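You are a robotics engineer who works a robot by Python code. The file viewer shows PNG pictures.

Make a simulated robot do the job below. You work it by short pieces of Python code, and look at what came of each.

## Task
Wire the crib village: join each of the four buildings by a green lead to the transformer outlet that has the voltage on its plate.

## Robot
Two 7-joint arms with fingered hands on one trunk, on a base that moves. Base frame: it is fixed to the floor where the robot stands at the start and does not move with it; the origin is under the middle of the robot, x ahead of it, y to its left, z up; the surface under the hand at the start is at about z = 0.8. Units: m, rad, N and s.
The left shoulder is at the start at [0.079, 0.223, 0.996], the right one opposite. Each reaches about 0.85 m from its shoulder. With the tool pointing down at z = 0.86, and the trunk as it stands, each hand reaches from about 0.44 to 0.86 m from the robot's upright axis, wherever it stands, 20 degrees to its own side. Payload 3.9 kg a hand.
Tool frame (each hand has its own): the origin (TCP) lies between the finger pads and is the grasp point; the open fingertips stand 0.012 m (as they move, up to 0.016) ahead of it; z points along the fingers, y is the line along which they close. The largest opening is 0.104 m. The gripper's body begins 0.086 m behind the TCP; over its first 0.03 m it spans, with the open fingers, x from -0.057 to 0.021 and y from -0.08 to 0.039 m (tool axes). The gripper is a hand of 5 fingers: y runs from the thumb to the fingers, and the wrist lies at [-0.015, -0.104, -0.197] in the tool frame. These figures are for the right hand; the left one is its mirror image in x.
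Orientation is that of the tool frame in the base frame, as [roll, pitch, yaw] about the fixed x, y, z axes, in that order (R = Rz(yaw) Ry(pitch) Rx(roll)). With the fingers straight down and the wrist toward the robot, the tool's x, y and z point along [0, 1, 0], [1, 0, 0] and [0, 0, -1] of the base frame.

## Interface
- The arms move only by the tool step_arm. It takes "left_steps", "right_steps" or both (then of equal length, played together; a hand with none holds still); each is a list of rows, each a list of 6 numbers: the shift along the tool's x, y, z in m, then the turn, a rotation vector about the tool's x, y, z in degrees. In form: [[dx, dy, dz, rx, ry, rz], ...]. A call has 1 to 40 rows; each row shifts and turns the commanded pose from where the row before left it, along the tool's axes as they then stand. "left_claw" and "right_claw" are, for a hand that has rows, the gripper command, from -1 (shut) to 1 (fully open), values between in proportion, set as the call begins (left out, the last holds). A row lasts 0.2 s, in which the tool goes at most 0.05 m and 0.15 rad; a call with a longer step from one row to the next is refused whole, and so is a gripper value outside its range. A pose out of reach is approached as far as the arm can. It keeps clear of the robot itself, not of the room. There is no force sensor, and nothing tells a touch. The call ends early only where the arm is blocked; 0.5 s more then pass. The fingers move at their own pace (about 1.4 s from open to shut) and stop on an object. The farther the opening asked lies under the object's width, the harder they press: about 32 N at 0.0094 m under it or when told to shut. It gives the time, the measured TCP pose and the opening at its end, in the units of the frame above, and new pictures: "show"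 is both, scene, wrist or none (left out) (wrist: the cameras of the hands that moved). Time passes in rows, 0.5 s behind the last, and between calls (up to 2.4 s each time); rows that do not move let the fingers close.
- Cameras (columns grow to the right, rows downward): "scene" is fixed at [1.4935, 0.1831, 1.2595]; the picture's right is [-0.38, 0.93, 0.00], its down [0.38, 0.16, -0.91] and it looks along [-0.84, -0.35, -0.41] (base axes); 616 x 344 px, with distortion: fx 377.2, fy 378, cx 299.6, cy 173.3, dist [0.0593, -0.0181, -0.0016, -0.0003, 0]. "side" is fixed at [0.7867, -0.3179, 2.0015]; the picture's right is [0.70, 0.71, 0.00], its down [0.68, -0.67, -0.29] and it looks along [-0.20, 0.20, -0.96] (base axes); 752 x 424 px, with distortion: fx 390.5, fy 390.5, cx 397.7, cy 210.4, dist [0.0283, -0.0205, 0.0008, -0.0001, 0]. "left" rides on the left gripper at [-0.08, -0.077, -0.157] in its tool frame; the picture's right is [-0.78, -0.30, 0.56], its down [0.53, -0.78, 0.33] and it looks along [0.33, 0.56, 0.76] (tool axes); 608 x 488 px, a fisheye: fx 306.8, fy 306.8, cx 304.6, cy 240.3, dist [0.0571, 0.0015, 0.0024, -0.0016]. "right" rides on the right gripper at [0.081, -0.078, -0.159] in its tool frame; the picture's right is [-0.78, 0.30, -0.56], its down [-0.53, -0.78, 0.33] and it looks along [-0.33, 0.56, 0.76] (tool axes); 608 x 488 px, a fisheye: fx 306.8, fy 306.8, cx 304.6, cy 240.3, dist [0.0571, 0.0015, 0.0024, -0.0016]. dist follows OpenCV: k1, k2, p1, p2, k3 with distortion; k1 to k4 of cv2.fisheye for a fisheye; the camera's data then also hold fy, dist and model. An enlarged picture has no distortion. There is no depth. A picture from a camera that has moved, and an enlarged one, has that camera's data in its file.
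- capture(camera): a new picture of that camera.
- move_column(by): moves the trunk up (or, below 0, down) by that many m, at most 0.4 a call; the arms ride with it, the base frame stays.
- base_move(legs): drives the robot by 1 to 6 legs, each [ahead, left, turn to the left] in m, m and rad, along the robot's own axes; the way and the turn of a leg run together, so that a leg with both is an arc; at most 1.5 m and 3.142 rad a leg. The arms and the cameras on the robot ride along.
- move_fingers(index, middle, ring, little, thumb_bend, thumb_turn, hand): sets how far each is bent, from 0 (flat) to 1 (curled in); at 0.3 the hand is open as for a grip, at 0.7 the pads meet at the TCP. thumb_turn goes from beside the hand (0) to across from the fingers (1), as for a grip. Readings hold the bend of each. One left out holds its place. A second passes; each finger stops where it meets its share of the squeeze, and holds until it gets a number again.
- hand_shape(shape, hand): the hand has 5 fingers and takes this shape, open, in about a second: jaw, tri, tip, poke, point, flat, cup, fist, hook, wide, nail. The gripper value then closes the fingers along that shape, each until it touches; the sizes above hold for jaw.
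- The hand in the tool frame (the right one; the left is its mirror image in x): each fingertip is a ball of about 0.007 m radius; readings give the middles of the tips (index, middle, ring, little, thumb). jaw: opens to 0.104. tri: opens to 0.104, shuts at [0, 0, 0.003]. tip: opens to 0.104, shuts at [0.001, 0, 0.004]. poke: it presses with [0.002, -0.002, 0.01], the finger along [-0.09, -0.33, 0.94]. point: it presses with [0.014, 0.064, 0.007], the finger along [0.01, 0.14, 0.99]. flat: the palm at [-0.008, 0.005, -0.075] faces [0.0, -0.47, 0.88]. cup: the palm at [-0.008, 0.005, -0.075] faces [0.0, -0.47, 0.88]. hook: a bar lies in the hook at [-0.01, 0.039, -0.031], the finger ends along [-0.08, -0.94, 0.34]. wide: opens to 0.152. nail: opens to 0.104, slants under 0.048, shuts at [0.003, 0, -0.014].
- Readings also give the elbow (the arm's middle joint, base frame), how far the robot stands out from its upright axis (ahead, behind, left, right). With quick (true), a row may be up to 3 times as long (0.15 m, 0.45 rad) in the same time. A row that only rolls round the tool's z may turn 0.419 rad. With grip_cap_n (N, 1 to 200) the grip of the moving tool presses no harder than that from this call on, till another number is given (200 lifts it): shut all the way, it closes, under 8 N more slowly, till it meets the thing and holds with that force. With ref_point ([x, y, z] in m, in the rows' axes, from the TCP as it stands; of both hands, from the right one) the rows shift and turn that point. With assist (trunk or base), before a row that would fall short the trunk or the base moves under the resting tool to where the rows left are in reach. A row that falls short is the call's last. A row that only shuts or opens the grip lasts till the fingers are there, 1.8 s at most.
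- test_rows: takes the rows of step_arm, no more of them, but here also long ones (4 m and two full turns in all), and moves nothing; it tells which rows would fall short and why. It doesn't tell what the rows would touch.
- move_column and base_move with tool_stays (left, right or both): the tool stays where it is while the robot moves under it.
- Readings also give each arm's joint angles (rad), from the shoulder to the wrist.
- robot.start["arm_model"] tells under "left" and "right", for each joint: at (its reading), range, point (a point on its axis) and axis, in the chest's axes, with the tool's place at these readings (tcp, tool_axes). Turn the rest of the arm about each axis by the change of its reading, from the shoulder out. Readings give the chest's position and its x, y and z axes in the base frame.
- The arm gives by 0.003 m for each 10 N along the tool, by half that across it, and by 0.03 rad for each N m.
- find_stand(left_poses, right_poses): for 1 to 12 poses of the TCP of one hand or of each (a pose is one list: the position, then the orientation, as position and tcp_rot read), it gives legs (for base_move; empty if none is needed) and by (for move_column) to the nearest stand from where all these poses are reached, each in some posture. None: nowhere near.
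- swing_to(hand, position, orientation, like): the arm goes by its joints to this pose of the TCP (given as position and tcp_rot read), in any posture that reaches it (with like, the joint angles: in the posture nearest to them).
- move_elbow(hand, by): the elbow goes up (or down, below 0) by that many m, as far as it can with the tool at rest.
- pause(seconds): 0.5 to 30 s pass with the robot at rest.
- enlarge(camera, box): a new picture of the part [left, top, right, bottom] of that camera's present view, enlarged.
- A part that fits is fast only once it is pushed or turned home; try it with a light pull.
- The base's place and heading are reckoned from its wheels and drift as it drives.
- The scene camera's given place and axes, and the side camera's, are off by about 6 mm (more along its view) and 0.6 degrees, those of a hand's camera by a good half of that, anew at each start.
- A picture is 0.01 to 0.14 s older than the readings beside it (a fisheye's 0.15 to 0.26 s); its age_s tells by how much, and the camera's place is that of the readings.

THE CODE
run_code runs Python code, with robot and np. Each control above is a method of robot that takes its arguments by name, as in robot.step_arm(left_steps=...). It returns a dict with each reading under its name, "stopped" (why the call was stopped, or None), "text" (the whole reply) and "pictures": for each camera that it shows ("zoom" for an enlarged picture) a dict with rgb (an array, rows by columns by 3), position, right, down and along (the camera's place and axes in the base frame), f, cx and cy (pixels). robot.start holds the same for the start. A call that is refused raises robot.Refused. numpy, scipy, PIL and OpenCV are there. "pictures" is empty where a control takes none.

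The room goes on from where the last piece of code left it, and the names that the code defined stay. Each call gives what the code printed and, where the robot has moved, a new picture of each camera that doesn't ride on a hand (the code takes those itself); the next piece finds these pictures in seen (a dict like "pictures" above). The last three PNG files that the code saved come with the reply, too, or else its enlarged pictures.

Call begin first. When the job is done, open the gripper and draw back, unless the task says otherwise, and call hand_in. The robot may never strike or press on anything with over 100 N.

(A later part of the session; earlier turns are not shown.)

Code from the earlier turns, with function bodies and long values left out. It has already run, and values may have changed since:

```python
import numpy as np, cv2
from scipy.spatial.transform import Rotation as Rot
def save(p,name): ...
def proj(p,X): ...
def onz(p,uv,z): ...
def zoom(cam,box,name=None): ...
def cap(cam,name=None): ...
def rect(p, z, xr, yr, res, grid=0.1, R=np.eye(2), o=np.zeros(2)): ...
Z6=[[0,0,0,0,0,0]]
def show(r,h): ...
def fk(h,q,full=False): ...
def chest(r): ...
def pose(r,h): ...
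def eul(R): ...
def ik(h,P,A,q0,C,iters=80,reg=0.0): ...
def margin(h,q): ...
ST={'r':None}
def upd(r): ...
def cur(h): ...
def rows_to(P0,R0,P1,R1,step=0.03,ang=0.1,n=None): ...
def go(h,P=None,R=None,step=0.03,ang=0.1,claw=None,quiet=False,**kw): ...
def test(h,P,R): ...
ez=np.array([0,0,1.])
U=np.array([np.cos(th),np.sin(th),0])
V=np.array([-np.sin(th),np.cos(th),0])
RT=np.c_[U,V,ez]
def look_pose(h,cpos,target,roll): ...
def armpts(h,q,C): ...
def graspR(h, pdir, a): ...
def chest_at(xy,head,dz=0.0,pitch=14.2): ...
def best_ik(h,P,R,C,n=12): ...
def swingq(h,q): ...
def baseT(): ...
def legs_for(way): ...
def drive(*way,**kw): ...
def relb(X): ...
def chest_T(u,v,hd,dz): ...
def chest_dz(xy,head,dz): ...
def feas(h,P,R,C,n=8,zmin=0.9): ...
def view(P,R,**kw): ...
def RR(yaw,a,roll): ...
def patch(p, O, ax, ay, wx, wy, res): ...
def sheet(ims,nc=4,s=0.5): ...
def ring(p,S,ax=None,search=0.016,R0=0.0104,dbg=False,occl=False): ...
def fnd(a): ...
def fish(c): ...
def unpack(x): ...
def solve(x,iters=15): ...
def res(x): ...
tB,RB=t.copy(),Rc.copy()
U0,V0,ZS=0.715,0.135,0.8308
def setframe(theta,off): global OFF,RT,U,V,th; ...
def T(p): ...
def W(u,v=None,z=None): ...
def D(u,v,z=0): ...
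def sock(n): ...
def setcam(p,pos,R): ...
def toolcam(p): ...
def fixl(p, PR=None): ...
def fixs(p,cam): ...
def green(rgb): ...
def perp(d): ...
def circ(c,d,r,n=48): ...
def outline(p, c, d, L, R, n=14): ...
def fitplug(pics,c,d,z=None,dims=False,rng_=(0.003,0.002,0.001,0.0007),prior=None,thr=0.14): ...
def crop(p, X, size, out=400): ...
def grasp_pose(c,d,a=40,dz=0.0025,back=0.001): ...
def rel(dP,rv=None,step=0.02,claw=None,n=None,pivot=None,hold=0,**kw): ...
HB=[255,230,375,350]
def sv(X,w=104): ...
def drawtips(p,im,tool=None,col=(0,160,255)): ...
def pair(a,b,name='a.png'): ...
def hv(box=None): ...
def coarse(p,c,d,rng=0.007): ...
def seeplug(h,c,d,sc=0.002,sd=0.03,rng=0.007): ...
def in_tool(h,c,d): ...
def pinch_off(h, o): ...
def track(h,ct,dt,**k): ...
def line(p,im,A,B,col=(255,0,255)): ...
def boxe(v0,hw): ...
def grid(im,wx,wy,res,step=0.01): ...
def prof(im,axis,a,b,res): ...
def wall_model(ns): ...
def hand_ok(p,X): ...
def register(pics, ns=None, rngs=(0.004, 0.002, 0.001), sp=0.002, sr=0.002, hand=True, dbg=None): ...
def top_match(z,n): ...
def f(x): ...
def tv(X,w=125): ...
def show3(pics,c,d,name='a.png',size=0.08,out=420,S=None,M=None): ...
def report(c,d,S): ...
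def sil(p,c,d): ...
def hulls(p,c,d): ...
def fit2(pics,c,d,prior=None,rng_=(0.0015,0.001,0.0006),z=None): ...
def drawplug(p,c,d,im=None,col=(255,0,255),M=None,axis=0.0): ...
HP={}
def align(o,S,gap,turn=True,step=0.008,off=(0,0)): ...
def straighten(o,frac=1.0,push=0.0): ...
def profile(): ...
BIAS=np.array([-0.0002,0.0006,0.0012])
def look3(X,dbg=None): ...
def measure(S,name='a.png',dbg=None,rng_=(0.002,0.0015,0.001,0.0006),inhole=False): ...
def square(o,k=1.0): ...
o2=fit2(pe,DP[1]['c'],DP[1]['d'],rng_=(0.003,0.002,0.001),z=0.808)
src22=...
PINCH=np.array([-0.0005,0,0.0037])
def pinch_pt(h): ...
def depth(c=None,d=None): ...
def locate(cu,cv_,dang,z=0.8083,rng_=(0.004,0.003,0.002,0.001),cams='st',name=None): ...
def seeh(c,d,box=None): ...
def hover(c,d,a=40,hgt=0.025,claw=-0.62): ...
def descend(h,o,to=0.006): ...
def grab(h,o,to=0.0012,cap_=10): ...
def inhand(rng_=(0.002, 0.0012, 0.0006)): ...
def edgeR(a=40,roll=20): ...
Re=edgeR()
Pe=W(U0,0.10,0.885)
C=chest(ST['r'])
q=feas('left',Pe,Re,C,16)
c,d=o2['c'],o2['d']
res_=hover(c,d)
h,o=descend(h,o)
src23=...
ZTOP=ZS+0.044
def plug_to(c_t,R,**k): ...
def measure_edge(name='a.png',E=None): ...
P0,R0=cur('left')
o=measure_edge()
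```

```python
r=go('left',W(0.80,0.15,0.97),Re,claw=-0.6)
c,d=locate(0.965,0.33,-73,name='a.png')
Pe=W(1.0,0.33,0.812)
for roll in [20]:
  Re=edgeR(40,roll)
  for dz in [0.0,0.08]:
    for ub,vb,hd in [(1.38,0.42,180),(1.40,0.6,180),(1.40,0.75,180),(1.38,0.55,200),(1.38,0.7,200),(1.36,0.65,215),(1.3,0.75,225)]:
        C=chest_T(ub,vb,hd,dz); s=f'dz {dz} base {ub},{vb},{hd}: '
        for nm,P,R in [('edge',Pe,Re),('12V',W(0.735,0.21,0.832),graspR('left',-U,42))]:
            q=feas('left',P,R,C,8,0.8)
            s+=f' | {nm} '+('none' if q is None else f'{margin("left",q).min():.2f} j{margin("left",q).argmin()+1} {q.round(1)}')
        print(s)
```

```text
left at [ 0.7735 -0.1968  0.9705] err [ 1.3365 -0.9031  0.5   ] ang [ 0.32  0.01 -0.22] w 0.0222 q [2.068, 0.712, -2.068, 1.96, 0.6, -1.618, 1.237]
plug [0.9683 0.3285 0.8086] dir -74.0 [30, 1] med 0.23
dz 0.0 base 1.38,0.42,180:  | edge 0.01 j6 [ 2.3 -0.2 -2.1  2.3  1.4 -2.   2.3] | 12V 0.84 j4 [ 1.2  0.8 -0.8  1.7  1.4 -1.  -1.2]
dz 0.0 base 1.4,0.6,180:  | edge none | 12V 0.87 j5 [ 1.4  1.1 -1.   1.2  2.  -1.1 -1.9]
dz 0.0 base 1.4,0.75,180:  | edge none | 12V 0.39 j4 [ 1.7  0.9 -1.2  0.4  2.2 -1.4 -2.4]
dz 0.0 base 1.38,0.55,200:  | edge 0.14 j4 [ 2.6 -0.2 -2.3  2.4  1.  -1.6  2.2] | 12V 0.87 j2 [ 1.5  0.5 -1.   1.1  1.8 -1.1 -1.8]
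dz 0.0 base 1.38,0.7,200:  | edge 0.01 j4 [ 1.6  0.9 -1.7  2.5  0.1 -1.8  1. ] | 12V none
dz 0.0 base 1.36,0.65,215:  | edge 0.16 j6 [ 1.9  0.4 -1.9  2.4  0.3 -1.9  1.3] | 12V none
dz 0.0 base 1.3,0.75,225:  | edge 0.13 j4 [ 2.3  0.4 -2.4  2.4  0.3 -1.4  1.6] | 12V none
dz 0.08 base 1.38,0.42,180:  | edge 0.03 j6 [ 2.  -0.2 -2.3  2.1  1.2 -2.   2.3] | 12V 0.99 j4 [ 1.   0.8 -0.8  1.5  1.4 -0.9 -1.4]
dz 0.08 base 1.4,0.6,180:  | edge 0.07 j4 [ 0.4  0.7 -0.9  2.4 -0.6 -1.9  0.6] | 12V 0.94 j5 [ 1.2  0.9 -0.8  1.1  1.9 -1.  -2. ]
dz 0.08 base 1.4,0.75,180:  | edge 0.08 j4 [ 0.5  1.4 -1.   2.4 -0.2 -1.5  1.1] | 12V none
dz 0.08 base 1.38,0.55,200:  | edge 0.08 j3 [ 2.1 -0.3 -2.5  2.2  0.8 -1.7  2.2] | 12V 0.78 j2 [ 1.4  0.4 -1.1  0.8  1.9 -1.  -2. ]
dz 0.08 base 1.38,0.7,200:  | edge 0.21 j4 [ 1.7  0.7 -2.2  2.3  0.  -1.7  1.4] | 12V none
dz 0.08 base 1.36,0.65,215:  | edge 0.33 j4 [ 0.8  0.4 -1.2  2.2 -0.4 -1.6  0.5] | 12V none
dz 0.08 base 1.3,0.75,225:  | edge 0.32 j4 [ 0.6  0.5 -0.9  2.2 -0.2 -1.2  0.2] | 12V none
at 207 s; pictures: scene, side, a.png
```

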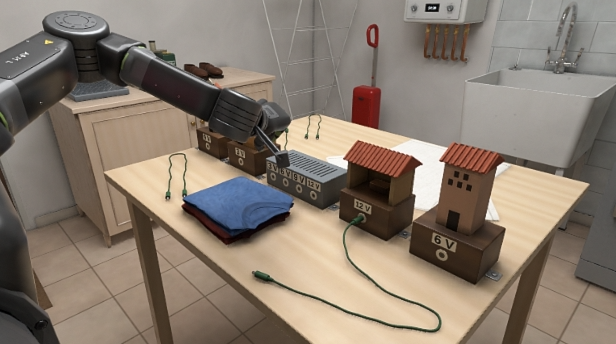

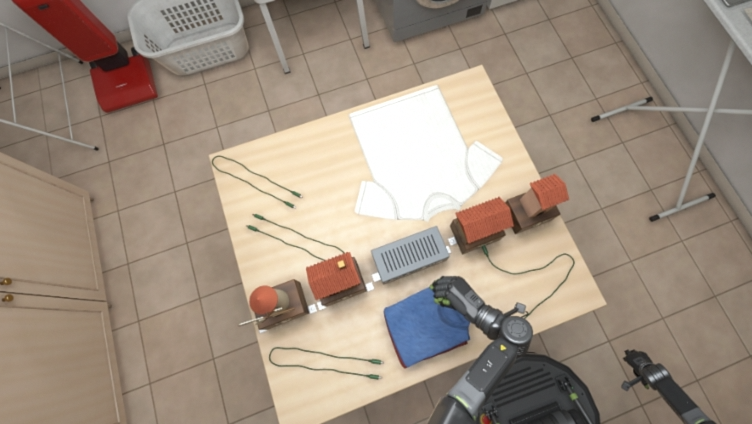

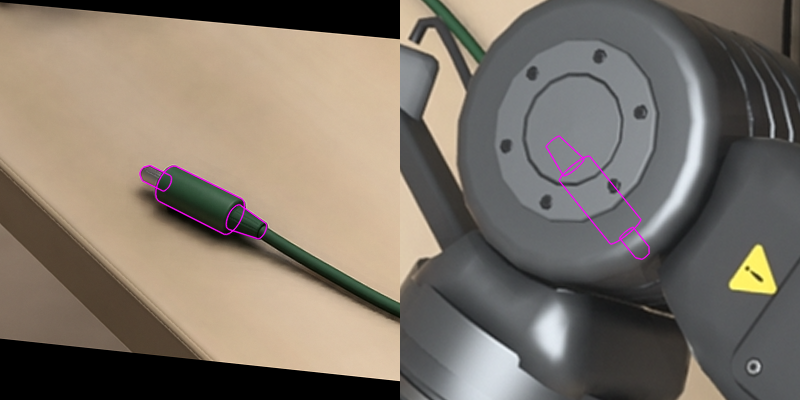

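```python
r=go('left',W(0.90,0.28,0.95),graspR('left',d,10))
res_=hover(c,d,a=0,claw=-0.66)
```

```text
left at [ 0.9114 -0.1131  0.948 ] err [-2.0604 -0.4808 -2.    ] ang [-0.55 -0.15  0.  ] w 0.0224 q [1.957, 0.618, -1.723, 2.019, 1.152, -1.716, 1.604]
left at [ 0.9948 -0.0912  0.9017] err [-0.1177  1.9272 -0.6005] ang [0.33 0.4  0.25] w 0.0141 q [1.878, 0.585, -1.724, 2.293, 1.065, -1.709, 2.005]
left at [ 0.9956 -0.0946  0.8387] err [ 0.6823 -1.4728  1.3995] ang [-0.14 -0.19 -0.32] w 0.0149 q [1.778, 0.571, -1.859, 2.279, 0.899, -1.639, 2.063]
apparent shift [ 0.3  4.4 -2.8] [18] pinch off [ 5.3  1.6 29.1]
at 212 s; pictures: scene, side, a.png
```

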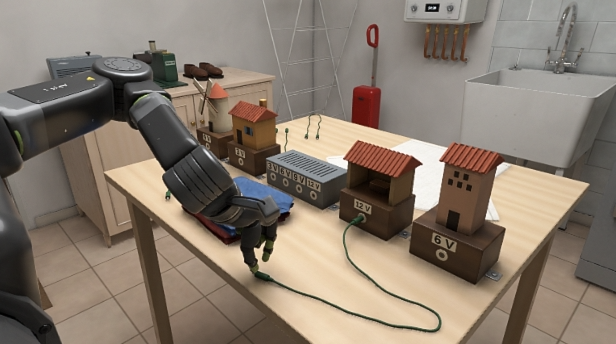

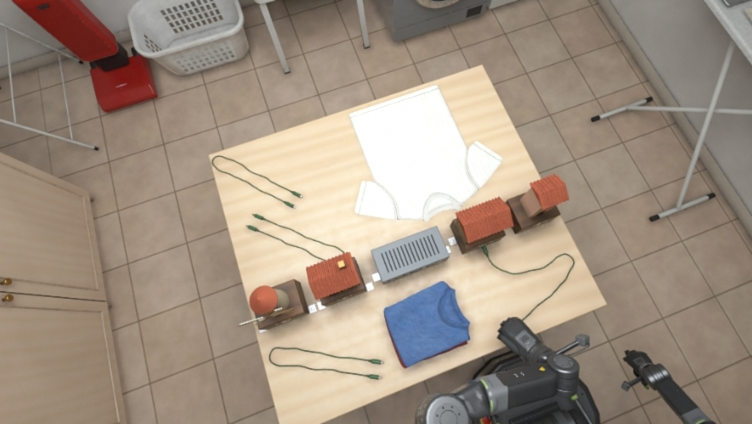

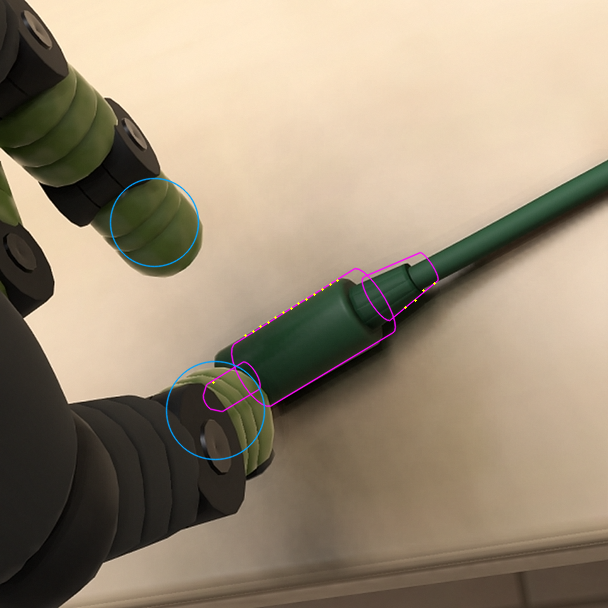

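```python
src24=r'''
def seeh(c,d,box=None,co=False):
    h=hv([265,225,395,355] if box is None else box)
    c1=coarse(h,c,d,0.006)[0] if co else c
    best=None
    for s in (0,0.002,-0.002):
        c2=c1+d*s
        o=fit2([h],c2,d,prior=lambda cc,dd:np.r_[(cc-c)/0.0015,(dd-d)/0.03,(dd[2]-d[2])/0.005],rng_=(0.003,0.0015,0.0007))
        if best is None or o['n'][0]>best['n'][0]: best=o
    return h,best
'''
open('util.py','a').write(src24); exec(src24)
h,o=seeh(c,d); print('apparent shift',((o['c']-c)@RT*1000).round(1),o['n'],'pinch off',pinch_off(h,o).round(1))
s_=sv(c+0.012*ez)
pair(drawtips(h,drawplug(h,o['c'],o['d'],M=o['M'][0])),drawtips(s_,drawplug(s_,c,d),(h['tool'][0]-(o['c']-c),h['tool'][1])))
```

```text
apparent shift [ 1.8  2.3 -1. ] [27] pinch off [ 2.9  2.4 27.3]
at 212 s; pictures: a.png
```

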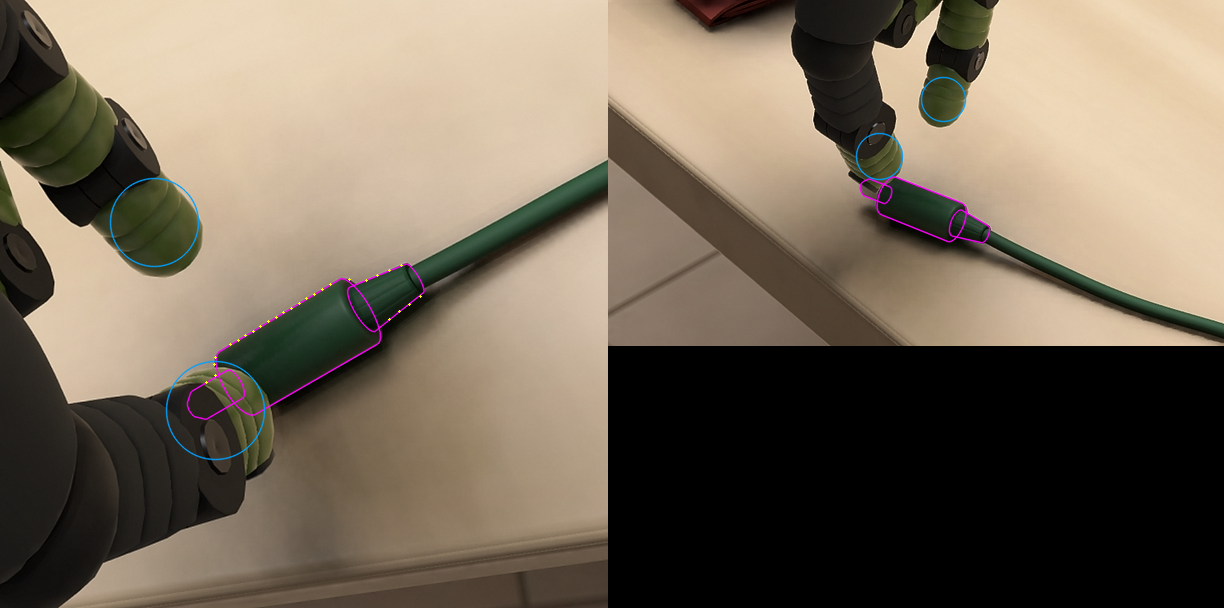

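```python
h,o=descend(h,o,0.007)
dP=o['c']-o['d']*0.0005+0.0*ez-pinch_pt(h); dP[2]-=0.001
rel(dP*[1,1,0]); rel(dP*[0,0,1],step=0.002,hold=1)
h1,o1=seeh(o['c'],o['d'],HB); print('pinch off',pinch_off(h1,o1).round(1),o1['n'],np.array(ST['r']['left_fingertips'])[[0,4]].tolist()); im=drawtips(h1,drawplug(h1,o1['c'],o1['d'])); s1=sv(c)
r=upd(robot.step_arm(left_steps=Z6,left_claw=-1,grip_cap_n=5)); r=upd(robot.pause(seconds=0.5)); print('closed',r['left_grip_width'],np.array(r['left_fingertips'])[[0,4]].tolist())
HP['c'],HP['d']=in_tool(h1,o1['c'],o1['d']); HP['c'][1]=0
h2,o2=inhand(); s2=sv(c)
pair(im,drawtips(h2,drawplug(h2,o2['c'],o2['d'],M=o2['M'][0]))); pair(s1['rgb'],s2['rgb'],'b.png')
```

```text
pinch off [-1.1 -0.1 10. ] [34]
pinch off [-2.5 -1.1  4.5] [30] [[-0.0002, 0.0152, 0.0041], [-0.0005, -0.0155, 0.0029]]
closed 0.0043 [[-0.0013, 0.0125, 0.0055], [0.0002, -0.0094, 0.0029]]
in hand [2.1 1.5 9.1] [ 1.    -0.012 -0.025] depth 9.1 [20] w 0.0043
at 217 s; pictures: scene, side, a.png, b.png
```

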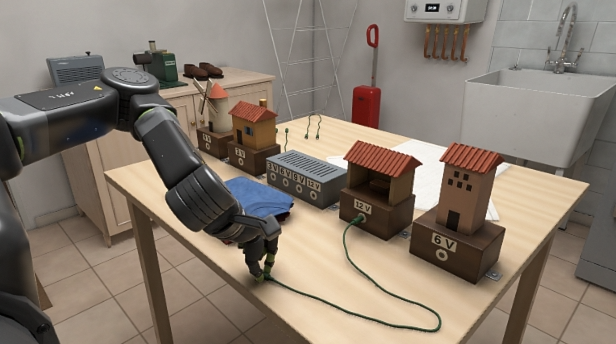

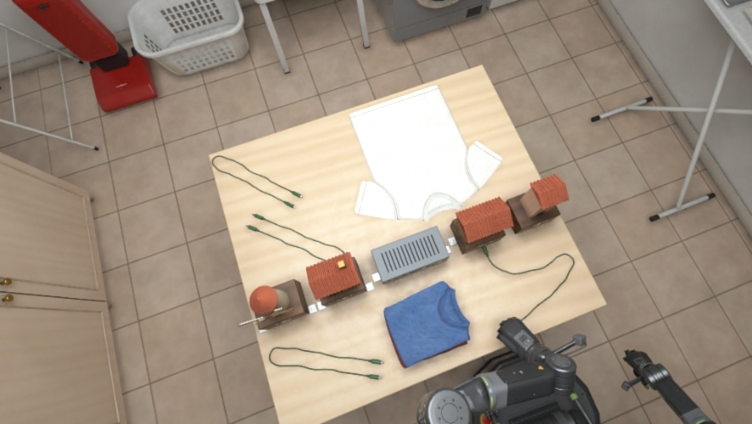

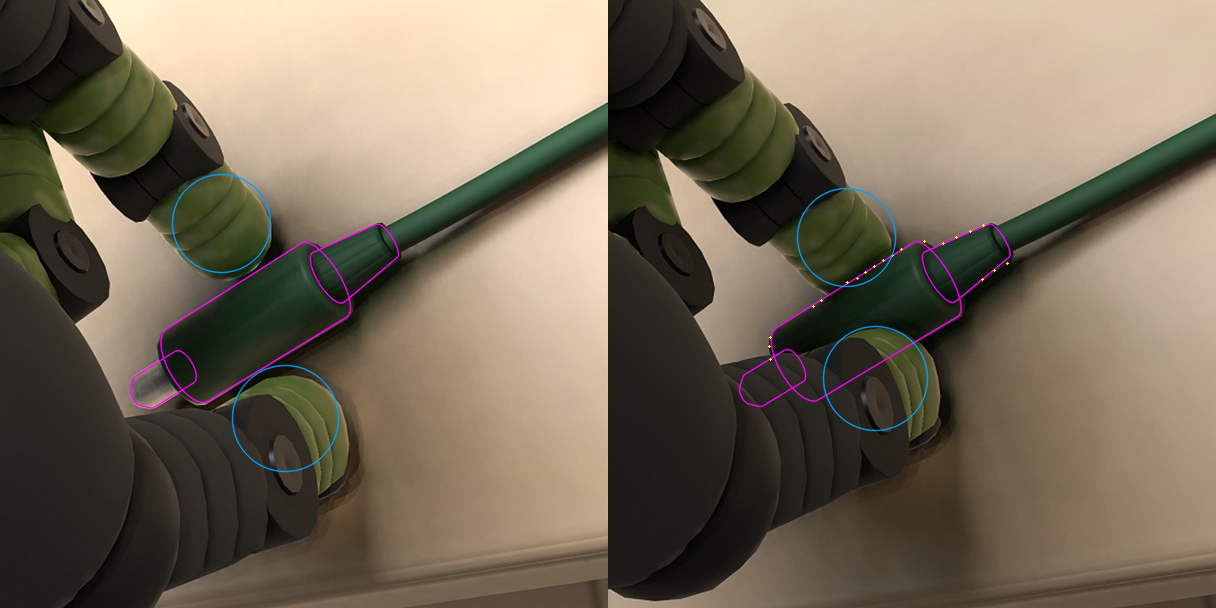

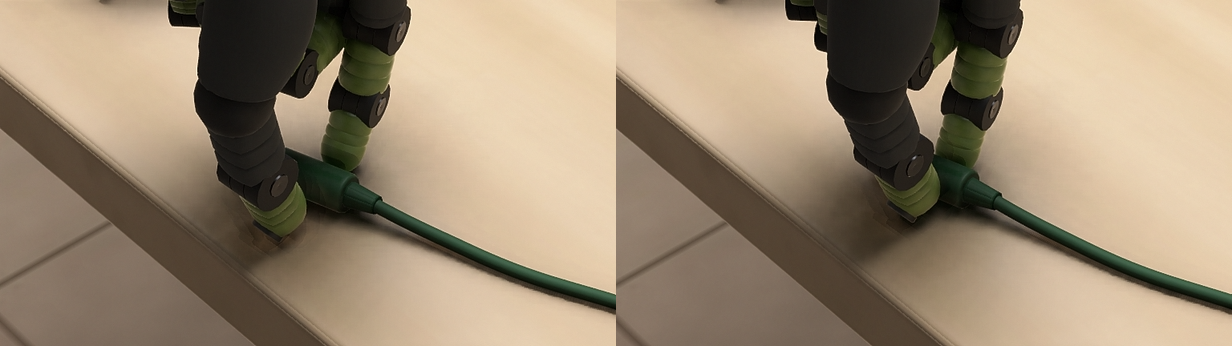

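```python
r=upd(robot.step_arm(left_steps=Z6,left_claw=-0.6)); r=rel(ez*0.03,step=0.01)
r=upd(robot.hand_shape(shape='nail',hand='left')); r=upd(robot.step_arm(left_steps=Z6,left_claw=-0.58)); r=upd(robot.pause(seconds=0.5)); show(r,'left')
c,d=locate(0.968,0.3285,-74,cams='s')
PINCH=np.array([-0.0025,0,-0.0143])
h,o=seeh(c,d,[250,220,400,370]); print('apparent shift',((o['c']-c)@RT*1000).round(1),o['n'],'pinch off',pinch_off(h,o).round(1))
dP=o['c']-o['d']*0.001+0.009*ez-pinch_pt(h); rel(dP*[1,1,0]); rel(dP*[0,0,1],step=0.008,hold=1)
h,o=seeh(o['c'],o['d'],[235,235,355,355]); print('pinch off',pinch_off(h,o).round(1),o['n'])
s_=sv(c)
pair(drawtips(h,drawplug(h,o['c'],o['d'],M=o['M'][0])),drawtips(s_,drawplug(s_,c,d),(h['tool'][0]-(o['c']-c),h['tool'][1])))
```

```text
left nail w 0.0219 bend [0.72, 0.93, 0.95, 0.96, 0.5, 1.0]
[[-0.0028  0.018  -0.0132]
 [ 0.0096 -0.0043 -0.0468]
 [ 0.0243 -0.0068 -0.0554]
 [ 0.0359 -0.008  -0.062 ]
 [-0.0016 -0.0188 -0.0148]]
plug [0.9701 0.3284 0.8083] dir -73.9 [30] med 0.17
apparent shift [ 2.6  2.  -1.3] [23] pinch off [-3.7  1.3 44.2]
pinch off [-1.  -1.  11.9] [27]
at 225 s; pictures: scene, side, a.png
```

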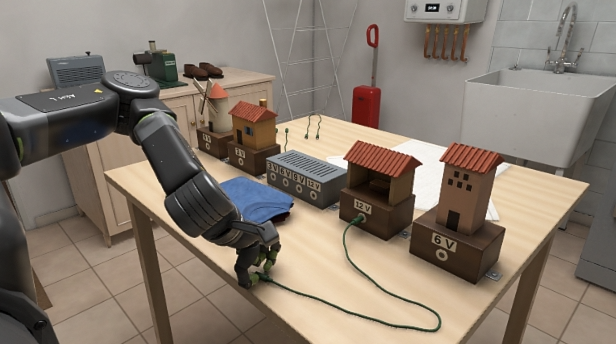

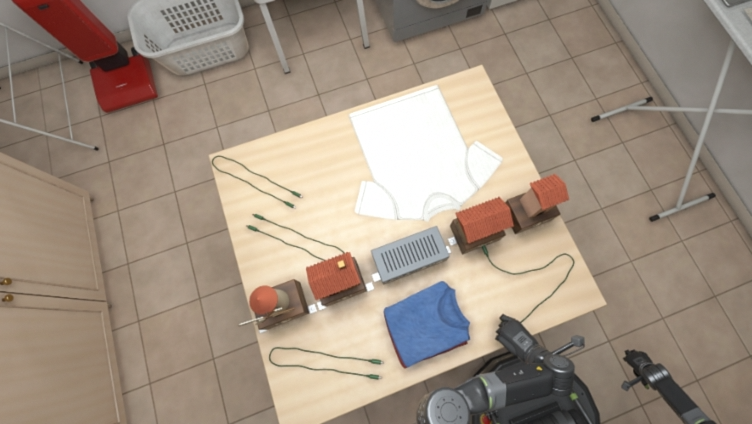

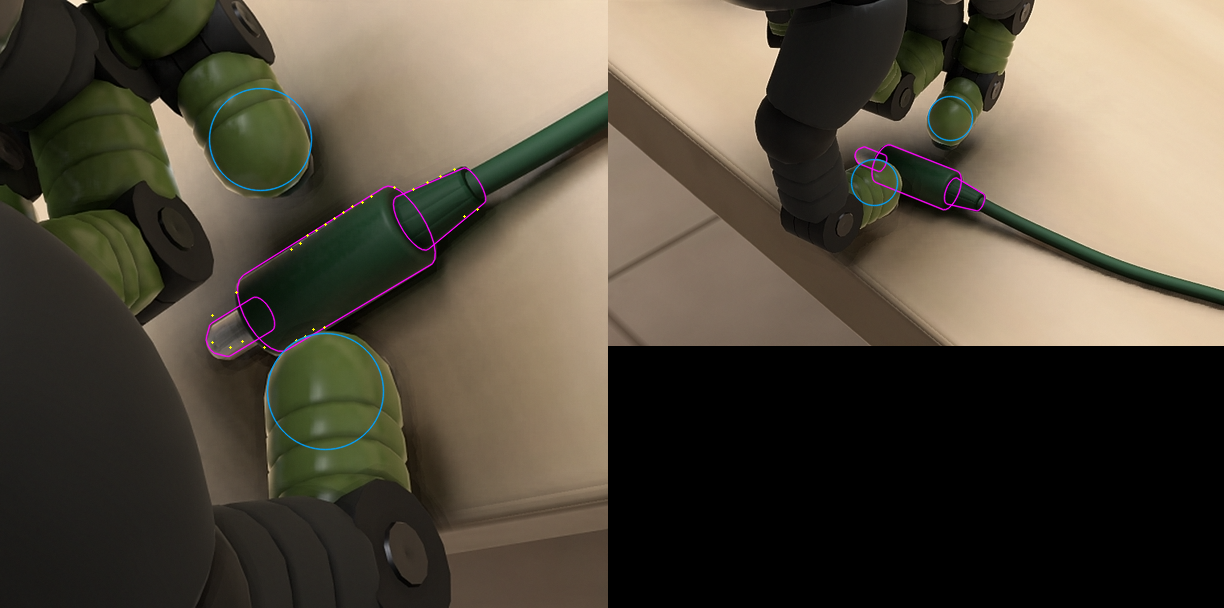

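```python
src25=r'''
def drop_probe(h,o,steps,box):
    # lower the hand; how far it really went is read from the plug's shift in the hand picture
    ct,dt=in_tool(h,o['c'],o['d']); up=h['tool'][1].T@ez; tot=0; got=0
    for s in steps:
        rel(-ez*s,step=0.003,hold=1); tot+=s; h=hv(box); q=toolcam(h); c0=ct+up*(got+s*0.7)
        def pr(cc,dd):
            e=cc-ct; ep=e-up*(e@up); return np.r_[ep/0.0004,(dd-dt)/0.02]
        o2=fit2([q],c0,dt,prior=pr,rng_=(0.002,0.001,0.0006)); got=(o2['c']-ct)@up
        print('  cmd %.1f got %.1f'%(tot*1000,got*1000),'side',((o2['c']-ct-up*got)*1000).round(1),o2['n'],'z %.4f'%cur('left')[0][2])
    HP['c'],HP['d']=o2['c'],o2['d']; return h,q,o2
'''
open('util.py','a').write(src25); exec(src25)
NB=[235,235,355,355]
h,q,o2=drop_probe(h,o,[0.004,0.002,0.002,0.002],NB)
s1=sv(c); pair(drawplug(q,o2['c'],o2['d']),s1['rgb'])
```

```text
cmd 4.0 got 2.5 side [ 0.2 -0.   0. ] [28] z 0.7985
  cmd 6.0 got 4.7 side [ 0.   0.2 -0. ] [23] z 0.7952
  cmd 8.0 got 7.0 side [ 0.4 -0.4  0. ] [22] z 0.7942
  cmd 10.0 got 8.8 side [ 0.2 -0.1  0. ] [23] z 0.7930
at 228 s; pictures: scene, side, a.png
```

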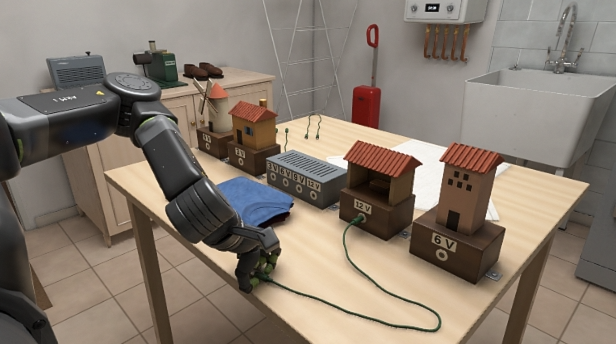

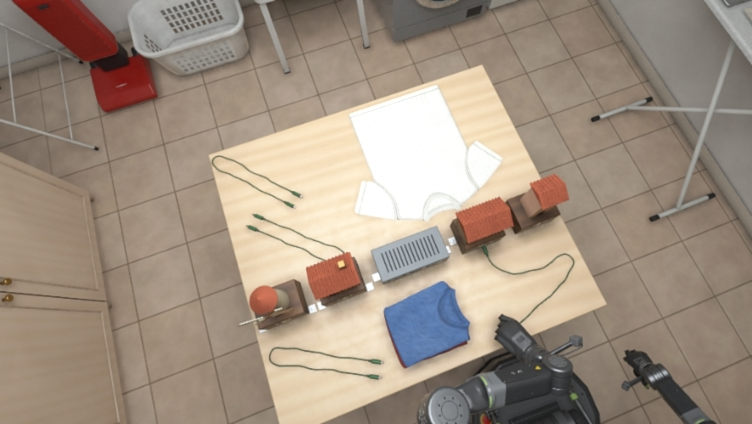

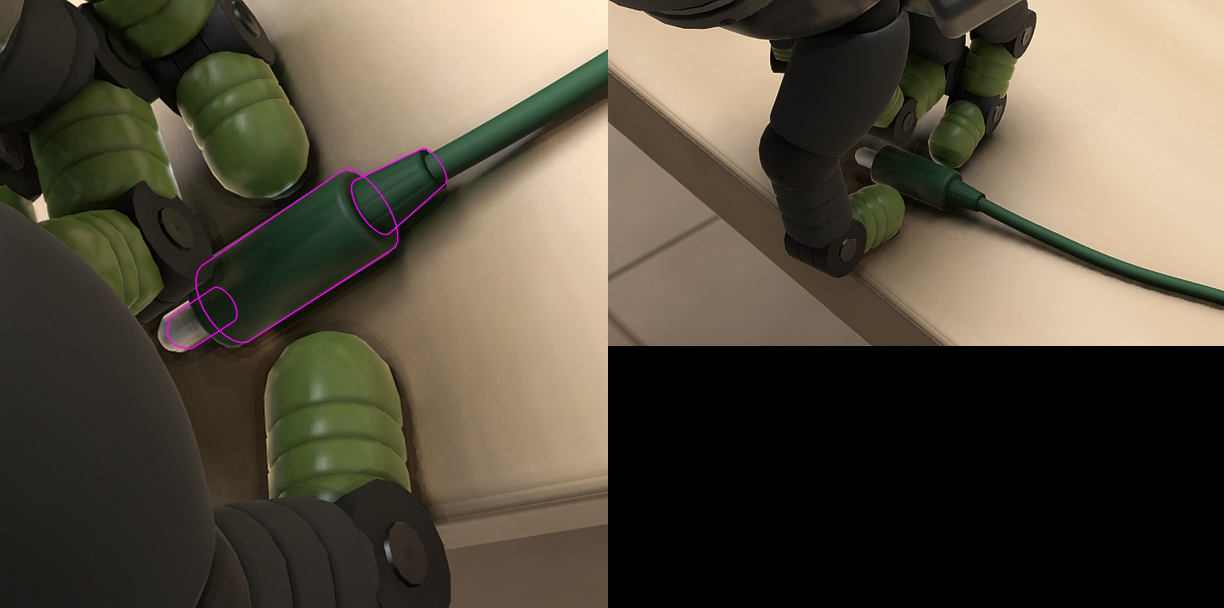

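```python
Pt,Rt=h['tool']; o=dict(c=Pt+Rt@HP['c'],d=Rt@HP['d']); print(HP['c'])
h,q,o2=drop_probe(h,o,[0.0015,0.0015],NB)
print(HP['c'],np.array(ST['r']['left_fingertips'])[[0,4]].tolist())
s1=sv(c); pair(drawplug(q,o2['c'],o2['d']),s1['rgb'])
```

```text
[-0.0013  0.0009 -0.0112]
  cmd 1.5 got 0.1 side [ 0.3 -0.2  0. ] [20] z 0.7929
  cmd 3.0 got 0.5 side [ 0.4 -0.4  0. ] [21] z 0.7931
[-0.0009  0.0005 -0.0117] [[-0.0028, 0.018, -0.0132], [-0.0016, -0.0188, -0.0148]]
at 229 s; pictures: scene, side, a.png
```

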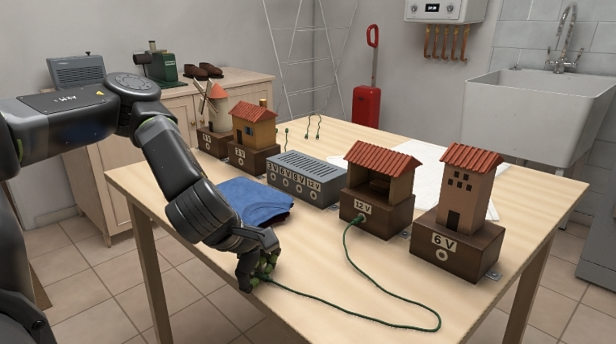

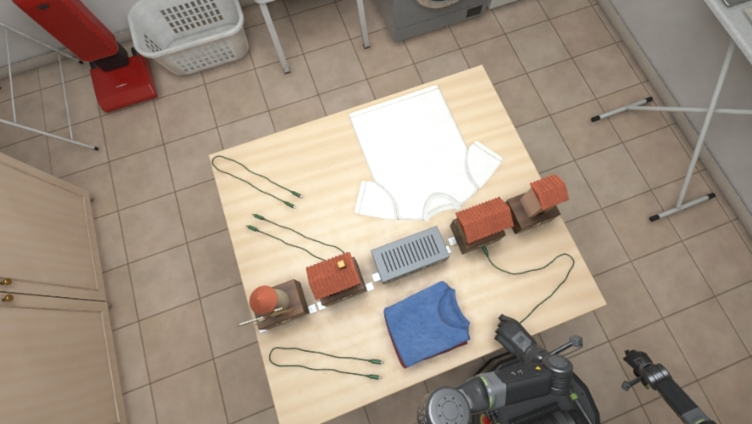

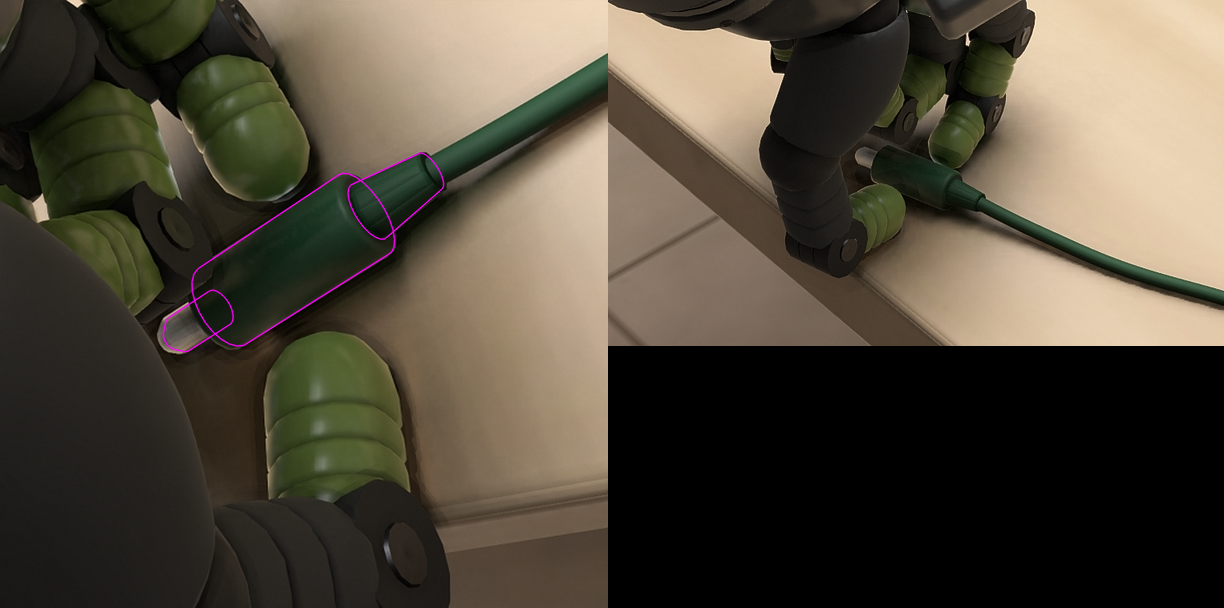

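```python
r=rel(ez*0.001)
r=upd(robot.step_arm(left_steps=Z6,left_claw=-1,grip_cap_n=5)); r=upd(robot.pause(seconds=0.8)); print('closed',r['left_grip_width'],np.array(r['left_fingertips'])[[0,4]].tolist())
h1=hv(NB); s1=sv(c)
r=rel(ez*0.012,step=0.006,hold=2); print('lifted',r['left_grip_width'],np.array(r['left_fingertips'])[[0,4]].tolist())
h2=hv(NB); s2=sv(c)
pair(h1['rgb'],h2['rgb']); pair(s1['rgb'],s2['rgb'],'b.png')
```

```text
closed 0.0097 [[-0.0039, 0.011, -0.0149], [-0.0031, -0.0131, -0.0158]]
lifted 0.0083 [[-0.0029, 0.0092, -0.0144], [-0.0031, -0.0131, -0.0158]]
at 232 s; pictures: scene, side, a.png, b.png
```

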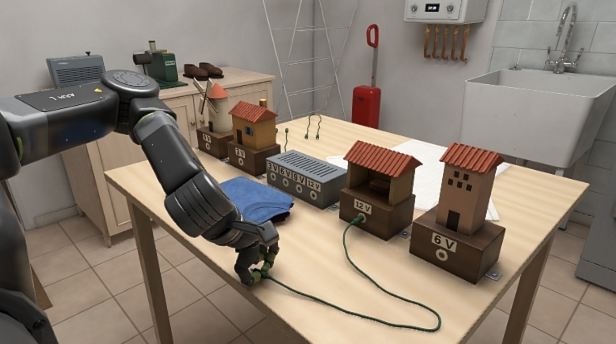

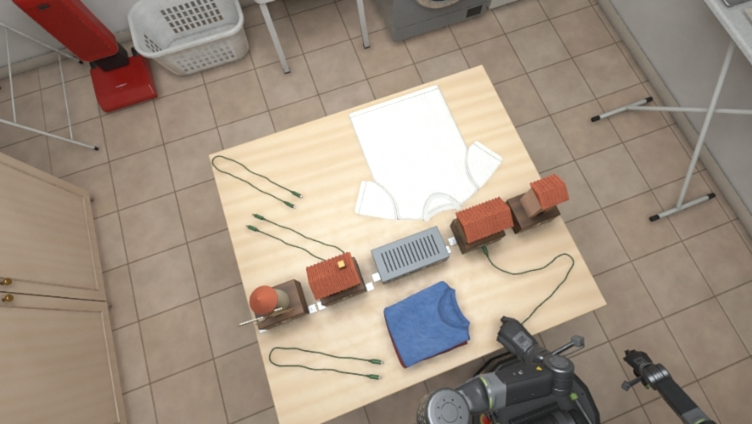

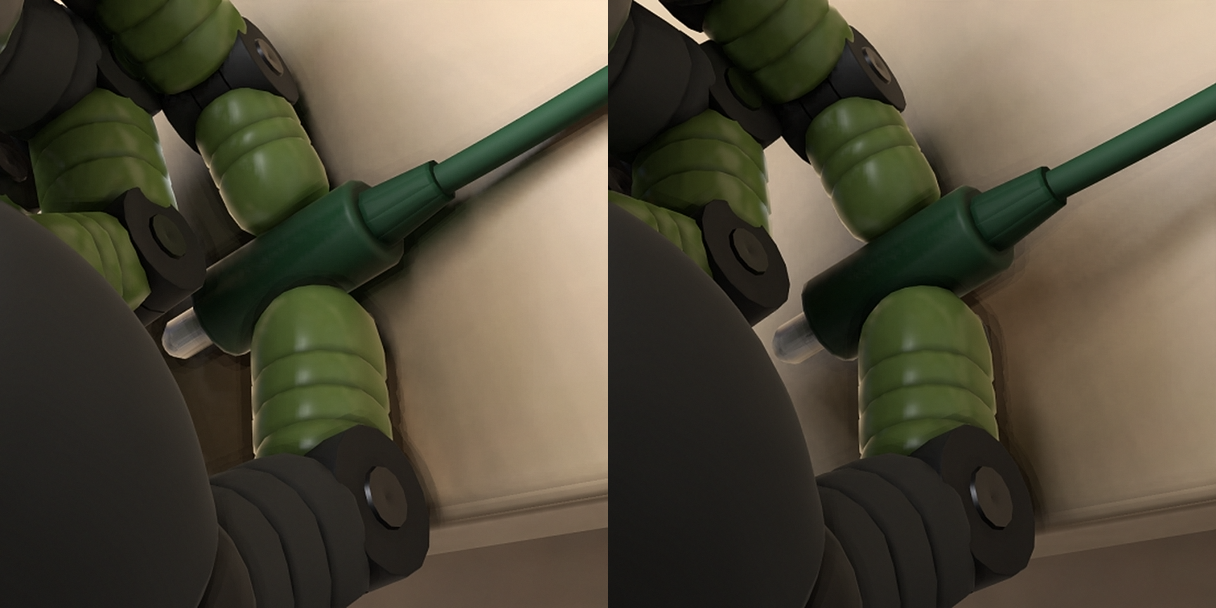

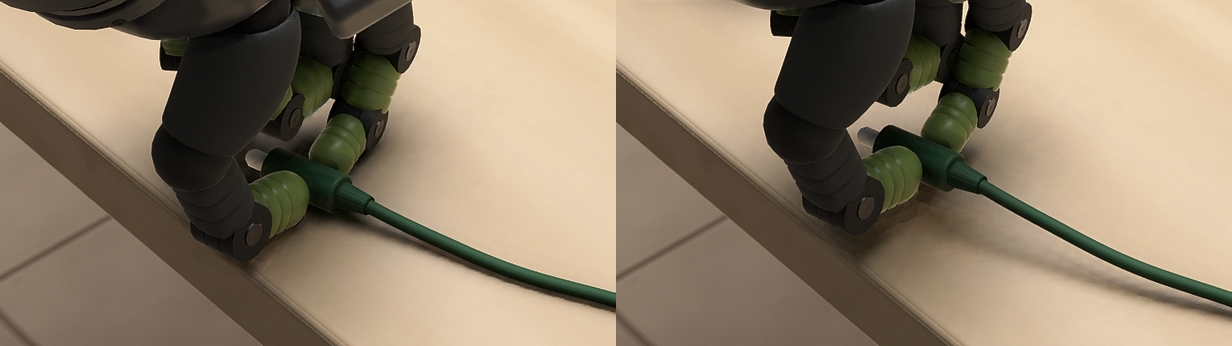

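```python
def tips(): return ST['r']['left_grip_width'],np.array(ST['r']['left_fingertips'])[[0,4]].tolist()
def inhand(rng_=(0.002,0.0012,0.0006),box=None):
    h=hv(NB if box is None else box); Pt,Rt=h['tool']; c0,d0=Pt+Rt@HP['c'],Rt@HP['d']; ft=np.array(ST['r']['left_fingertips'])[[0,4]]; ym=ft[:,1].mean()+0.0004
    o=fit2([h],c0,d0,prior=lambda cc,dd:np.r_[(cc-c0)/0.003,(dd-d0)/0.08,(Rt[:,1]@(cc-Pt)-ym)/0.0005,(Rt[:,1]@dd)/0.04],rng_=rng_)
    HP['c'],HP['d']=in_tool(h,o['c'],o['d']); m=ft.mean(0)
    print('in hand',(HP['c']*1000).round(1),HP['d'].round(3),'a %.0f'%np.degrees(np.arctan2(HP['d'][2],HP['d'][0])),'delta %.1f'%depth(HP['c']-m),'sep %.1f'%(np.linalg.norm(ft[0]-ft[1])*1000),o['n'],'w',ST['r']['left_grip_width'])
    return h,o
HP['c']=np.array([-0.001,-0.001,-0.0115])
h,o=inhand(); ims=[drawplug(h,o['c'],o['d'])]
r=upd(robot.step_arm(left_steps=Z6*3,left_claw=-1,grip_cap_n=200)); r=upd(robot.pause(seconds=2)); 
h,o=inhand(); ims.append(drawplug(h,o['c'],o['d'])); pair(*ims); save(sv(c),'b.png')
```

```text
in hand [ -1.6  -1.8 -11.9] [ 1.     0.006 -0.018] a -1 delta 3.2 sep 22.3 [31] w 0.0083
in hand [ -0.6  -0.2 -10.8] [ 0.997  0.046 -0.063] a -4 delta 4.1 sep 19.5 [33] w 0.0057
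at 235 s; pictures: scene, side, a.png, b.png
```

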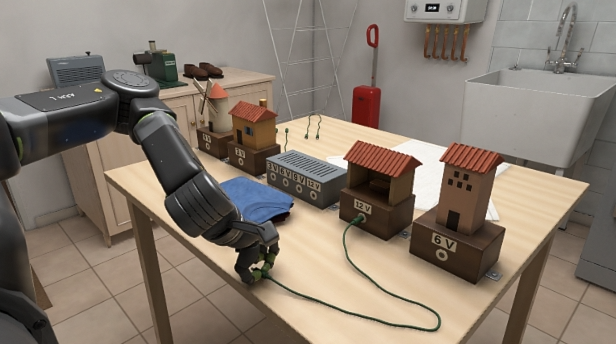

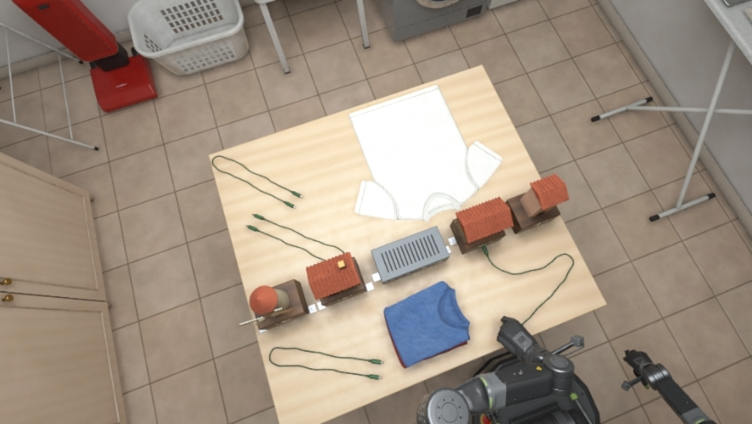

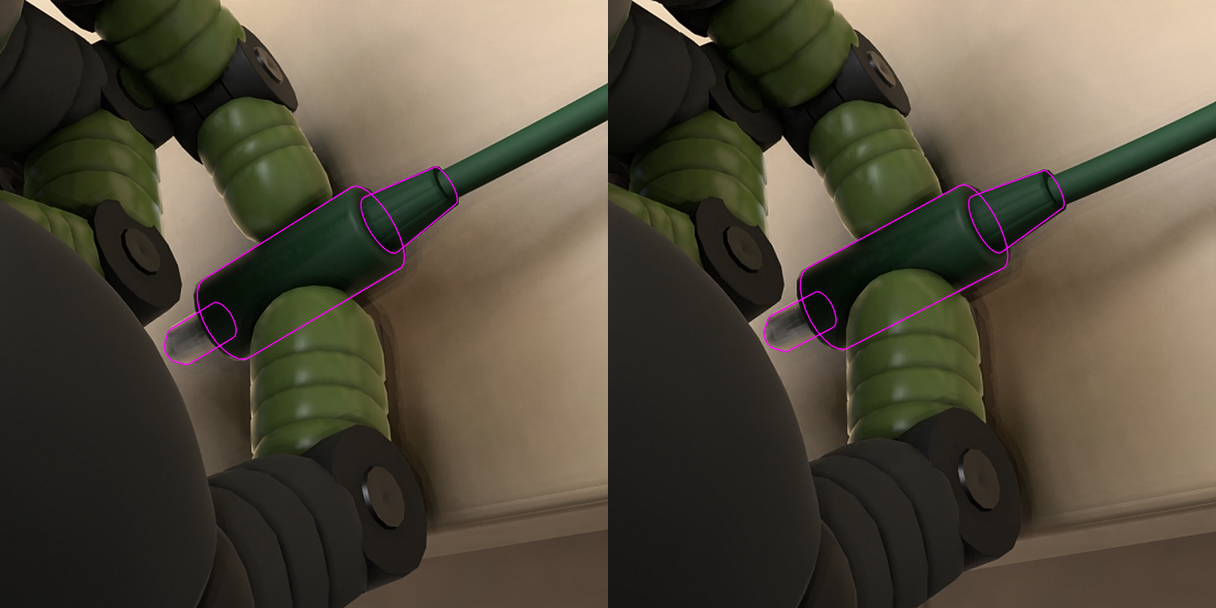

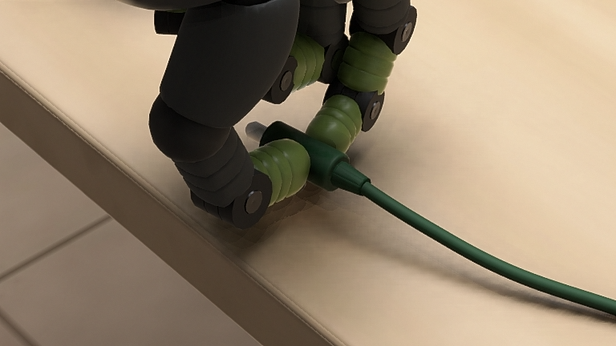

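```python
r=upd(robot.step_arm(left_steps=Z6,left_claw=-1,grip_cap_n=5))
r=rel(-ez*0.009,step=0.004,hold=1)
r=upd(robot.step_arm(left_steps=Z6*2,left_claw=-0.6))
r=rel(ez*0.035,step=0.01)
c,d=locate(0.970,0.3285,-74,cams='s')
BACK=0.0045
src26=r'''
PINCH=np.array([-0.0028,0,-0.0146]); NB=[235,235,355,355]; BACK=0.0045
def hover(c,d,a=45,hgt=0.022,claw=-0.62,via=0.08):
    dh=np.array([d[0],d[1],0]); dh/=np.linalg.norm(dh); Rg=graspR('left',dh,a); Pg=c-dh*BACK-Rg@PINCH
    r=go('left',Pg+via*ez,Rg,claw=claw)
    if np.linalg.norm(cur('left')[0]-Pg-via*ez)>0.007: print(r['text']); return None
    r=go('left',Pg+hgt*ez,Rg,step=0.015)
    h,o=seeh(c,d,[250,220,390,360],co=True); print('apparent shift',((o['c']-c)@RT*1000).round(1),o['n'],'pinch off',pinch_off(h,o).round(1))
    save(drawtips(h,drawplug(h,o['c'],o['d'],M=o['M'][0])),'a.png'); return h,o
def descend(h,o,to=0.008):
    dP=o['c']-o['d']*BACK+to*ez-pinch_pt(h)
    rel(dP*[1,1,0]); rel(dP*[0,0,1],step=0.007,hold=1)
    h,o=seeh(o['c'],o['d'],NB); print('pinch off',pinch_off(h,o).round(1),o['n'])
    return h,o
'''
open('util.py','a').write(src26); exec(src26)
res_=hover(c,d,via=0.05)
h,o=descend(*res_)
s_=sv(c); pair(drawtips(h,drawplug(h,o['c'],o['d'],M=o['M'][0])),s_['rgb'])
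```

```text
plug [0.9719 0.3295 0.8083] dir -73.9 [27] med 0.18
left at [ 0.9983 -0.1012  0.8514] err [0.4824 0.0626 1.4525] ang [0.03 0.06 0.04] w 0.0203 q [1.943, 0.017, -2.117, 1.841, 1.388, -1.915, 1.792]
left at [ 0.9964 -0.1029  0.8203] err [-1.4176 -1.6374 -1.6475] ang [-0.13  0.16  0.02] w 0.0203 q [1.88, 0.0, -2.157, 1.81, 1.342, -1.89, 1.817]
apparent shift [ 2.7  1.1 -4.3] [23] pinch off [-2.5  3.6 24.9]
pinch off [-5.6 -0.   5.9] [20]
at 245 s; pictures: scene, side, a.png
```

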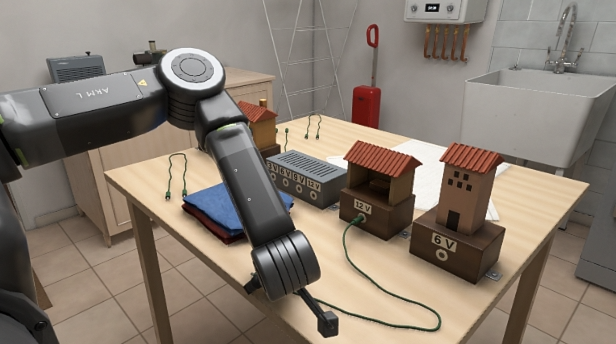

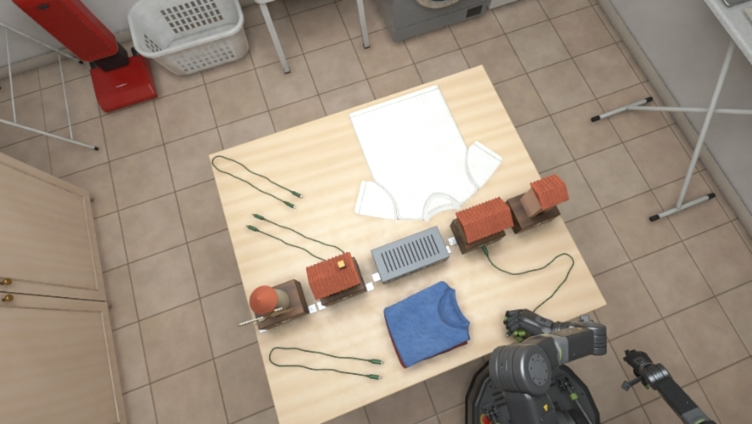

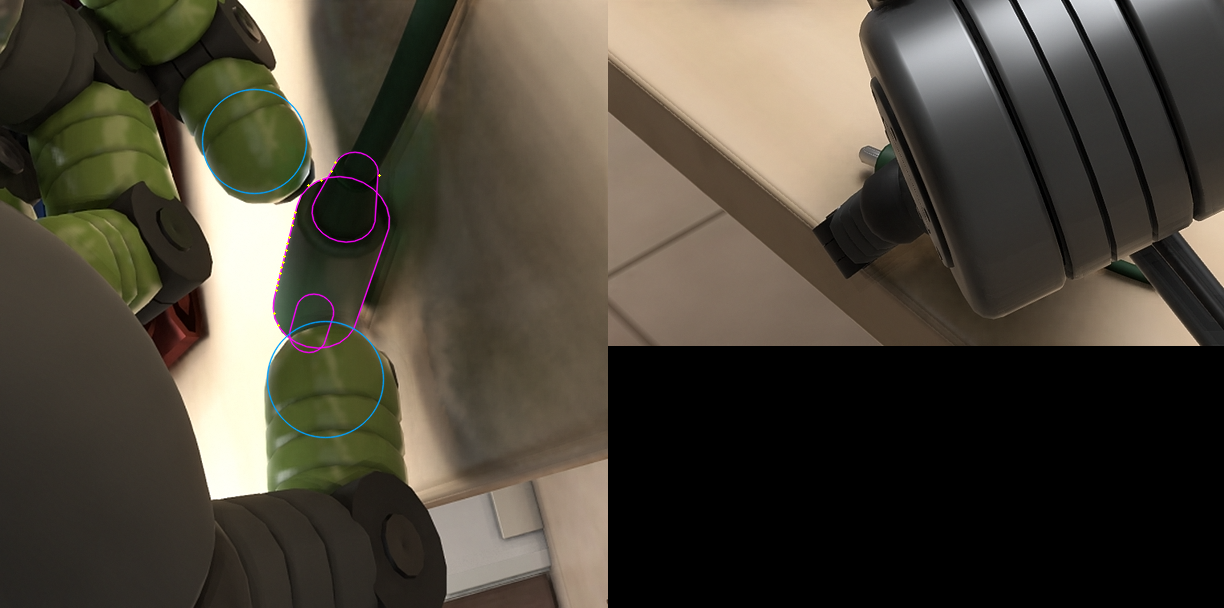

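```python
h,q,o2=drop_probe(h,o,[0.002,0.0015,0.0015],NB); print(HP['c'],HP['d'],'delta',depth(HP['c']-PINCH))
r=upd(robot.step_arm(left_steps=Z6,left_claw=-1,grip_cap_n=5)); r=upd(robot.pause(seconds=0.8)); print('closed',tips())
r=rel(ez*0.012,step=0.006,hold=2)
h,o=inhand(); ims=[drawplug(h,o['c'],o['d'])]
r=upd(robot.step_arm(left_steps=Z6*3,left_claw=-1,grip_cap_n=200)); r=upd(robot.pause(seconds=2))
h,o=inhand(); ims.append(drawplug(h,o['c'],o['d'])); pair(*ims)
```

```text
cmd 2.0 got 0.8 side [-0.1  0.3 -0.1] [18] z 0.8013
  cmd 3.5 got 2.2 side [-0.2  0.4 -0.2] [18] z 0.7999
  cmd 5.0 got 4.1 side [-0.1  0.4 -0.1] [16] z 0.7999
[-0.0002  0.0004 -0.0094] [0.71   0.0022 0.7042] delta 1.8286560813479629
closed (0.0084, [[-0.0041, 0.0097, -0.0144], [-0.0024, -0.0129, -0.0163]])
in hand [-1.5 -1.9 -9.2] [0.711 0.001 0.703] a 45 delta 2.5 sep 22.3 [2] w 0.0066
in hand [ 1.1 -2.6 -6. ] [ 0.746 -0.044  0.664] a 42 delta 2.8 sep 22.5 [23] w 0.006
at 252 s; pictures: scene, side, a.png
```

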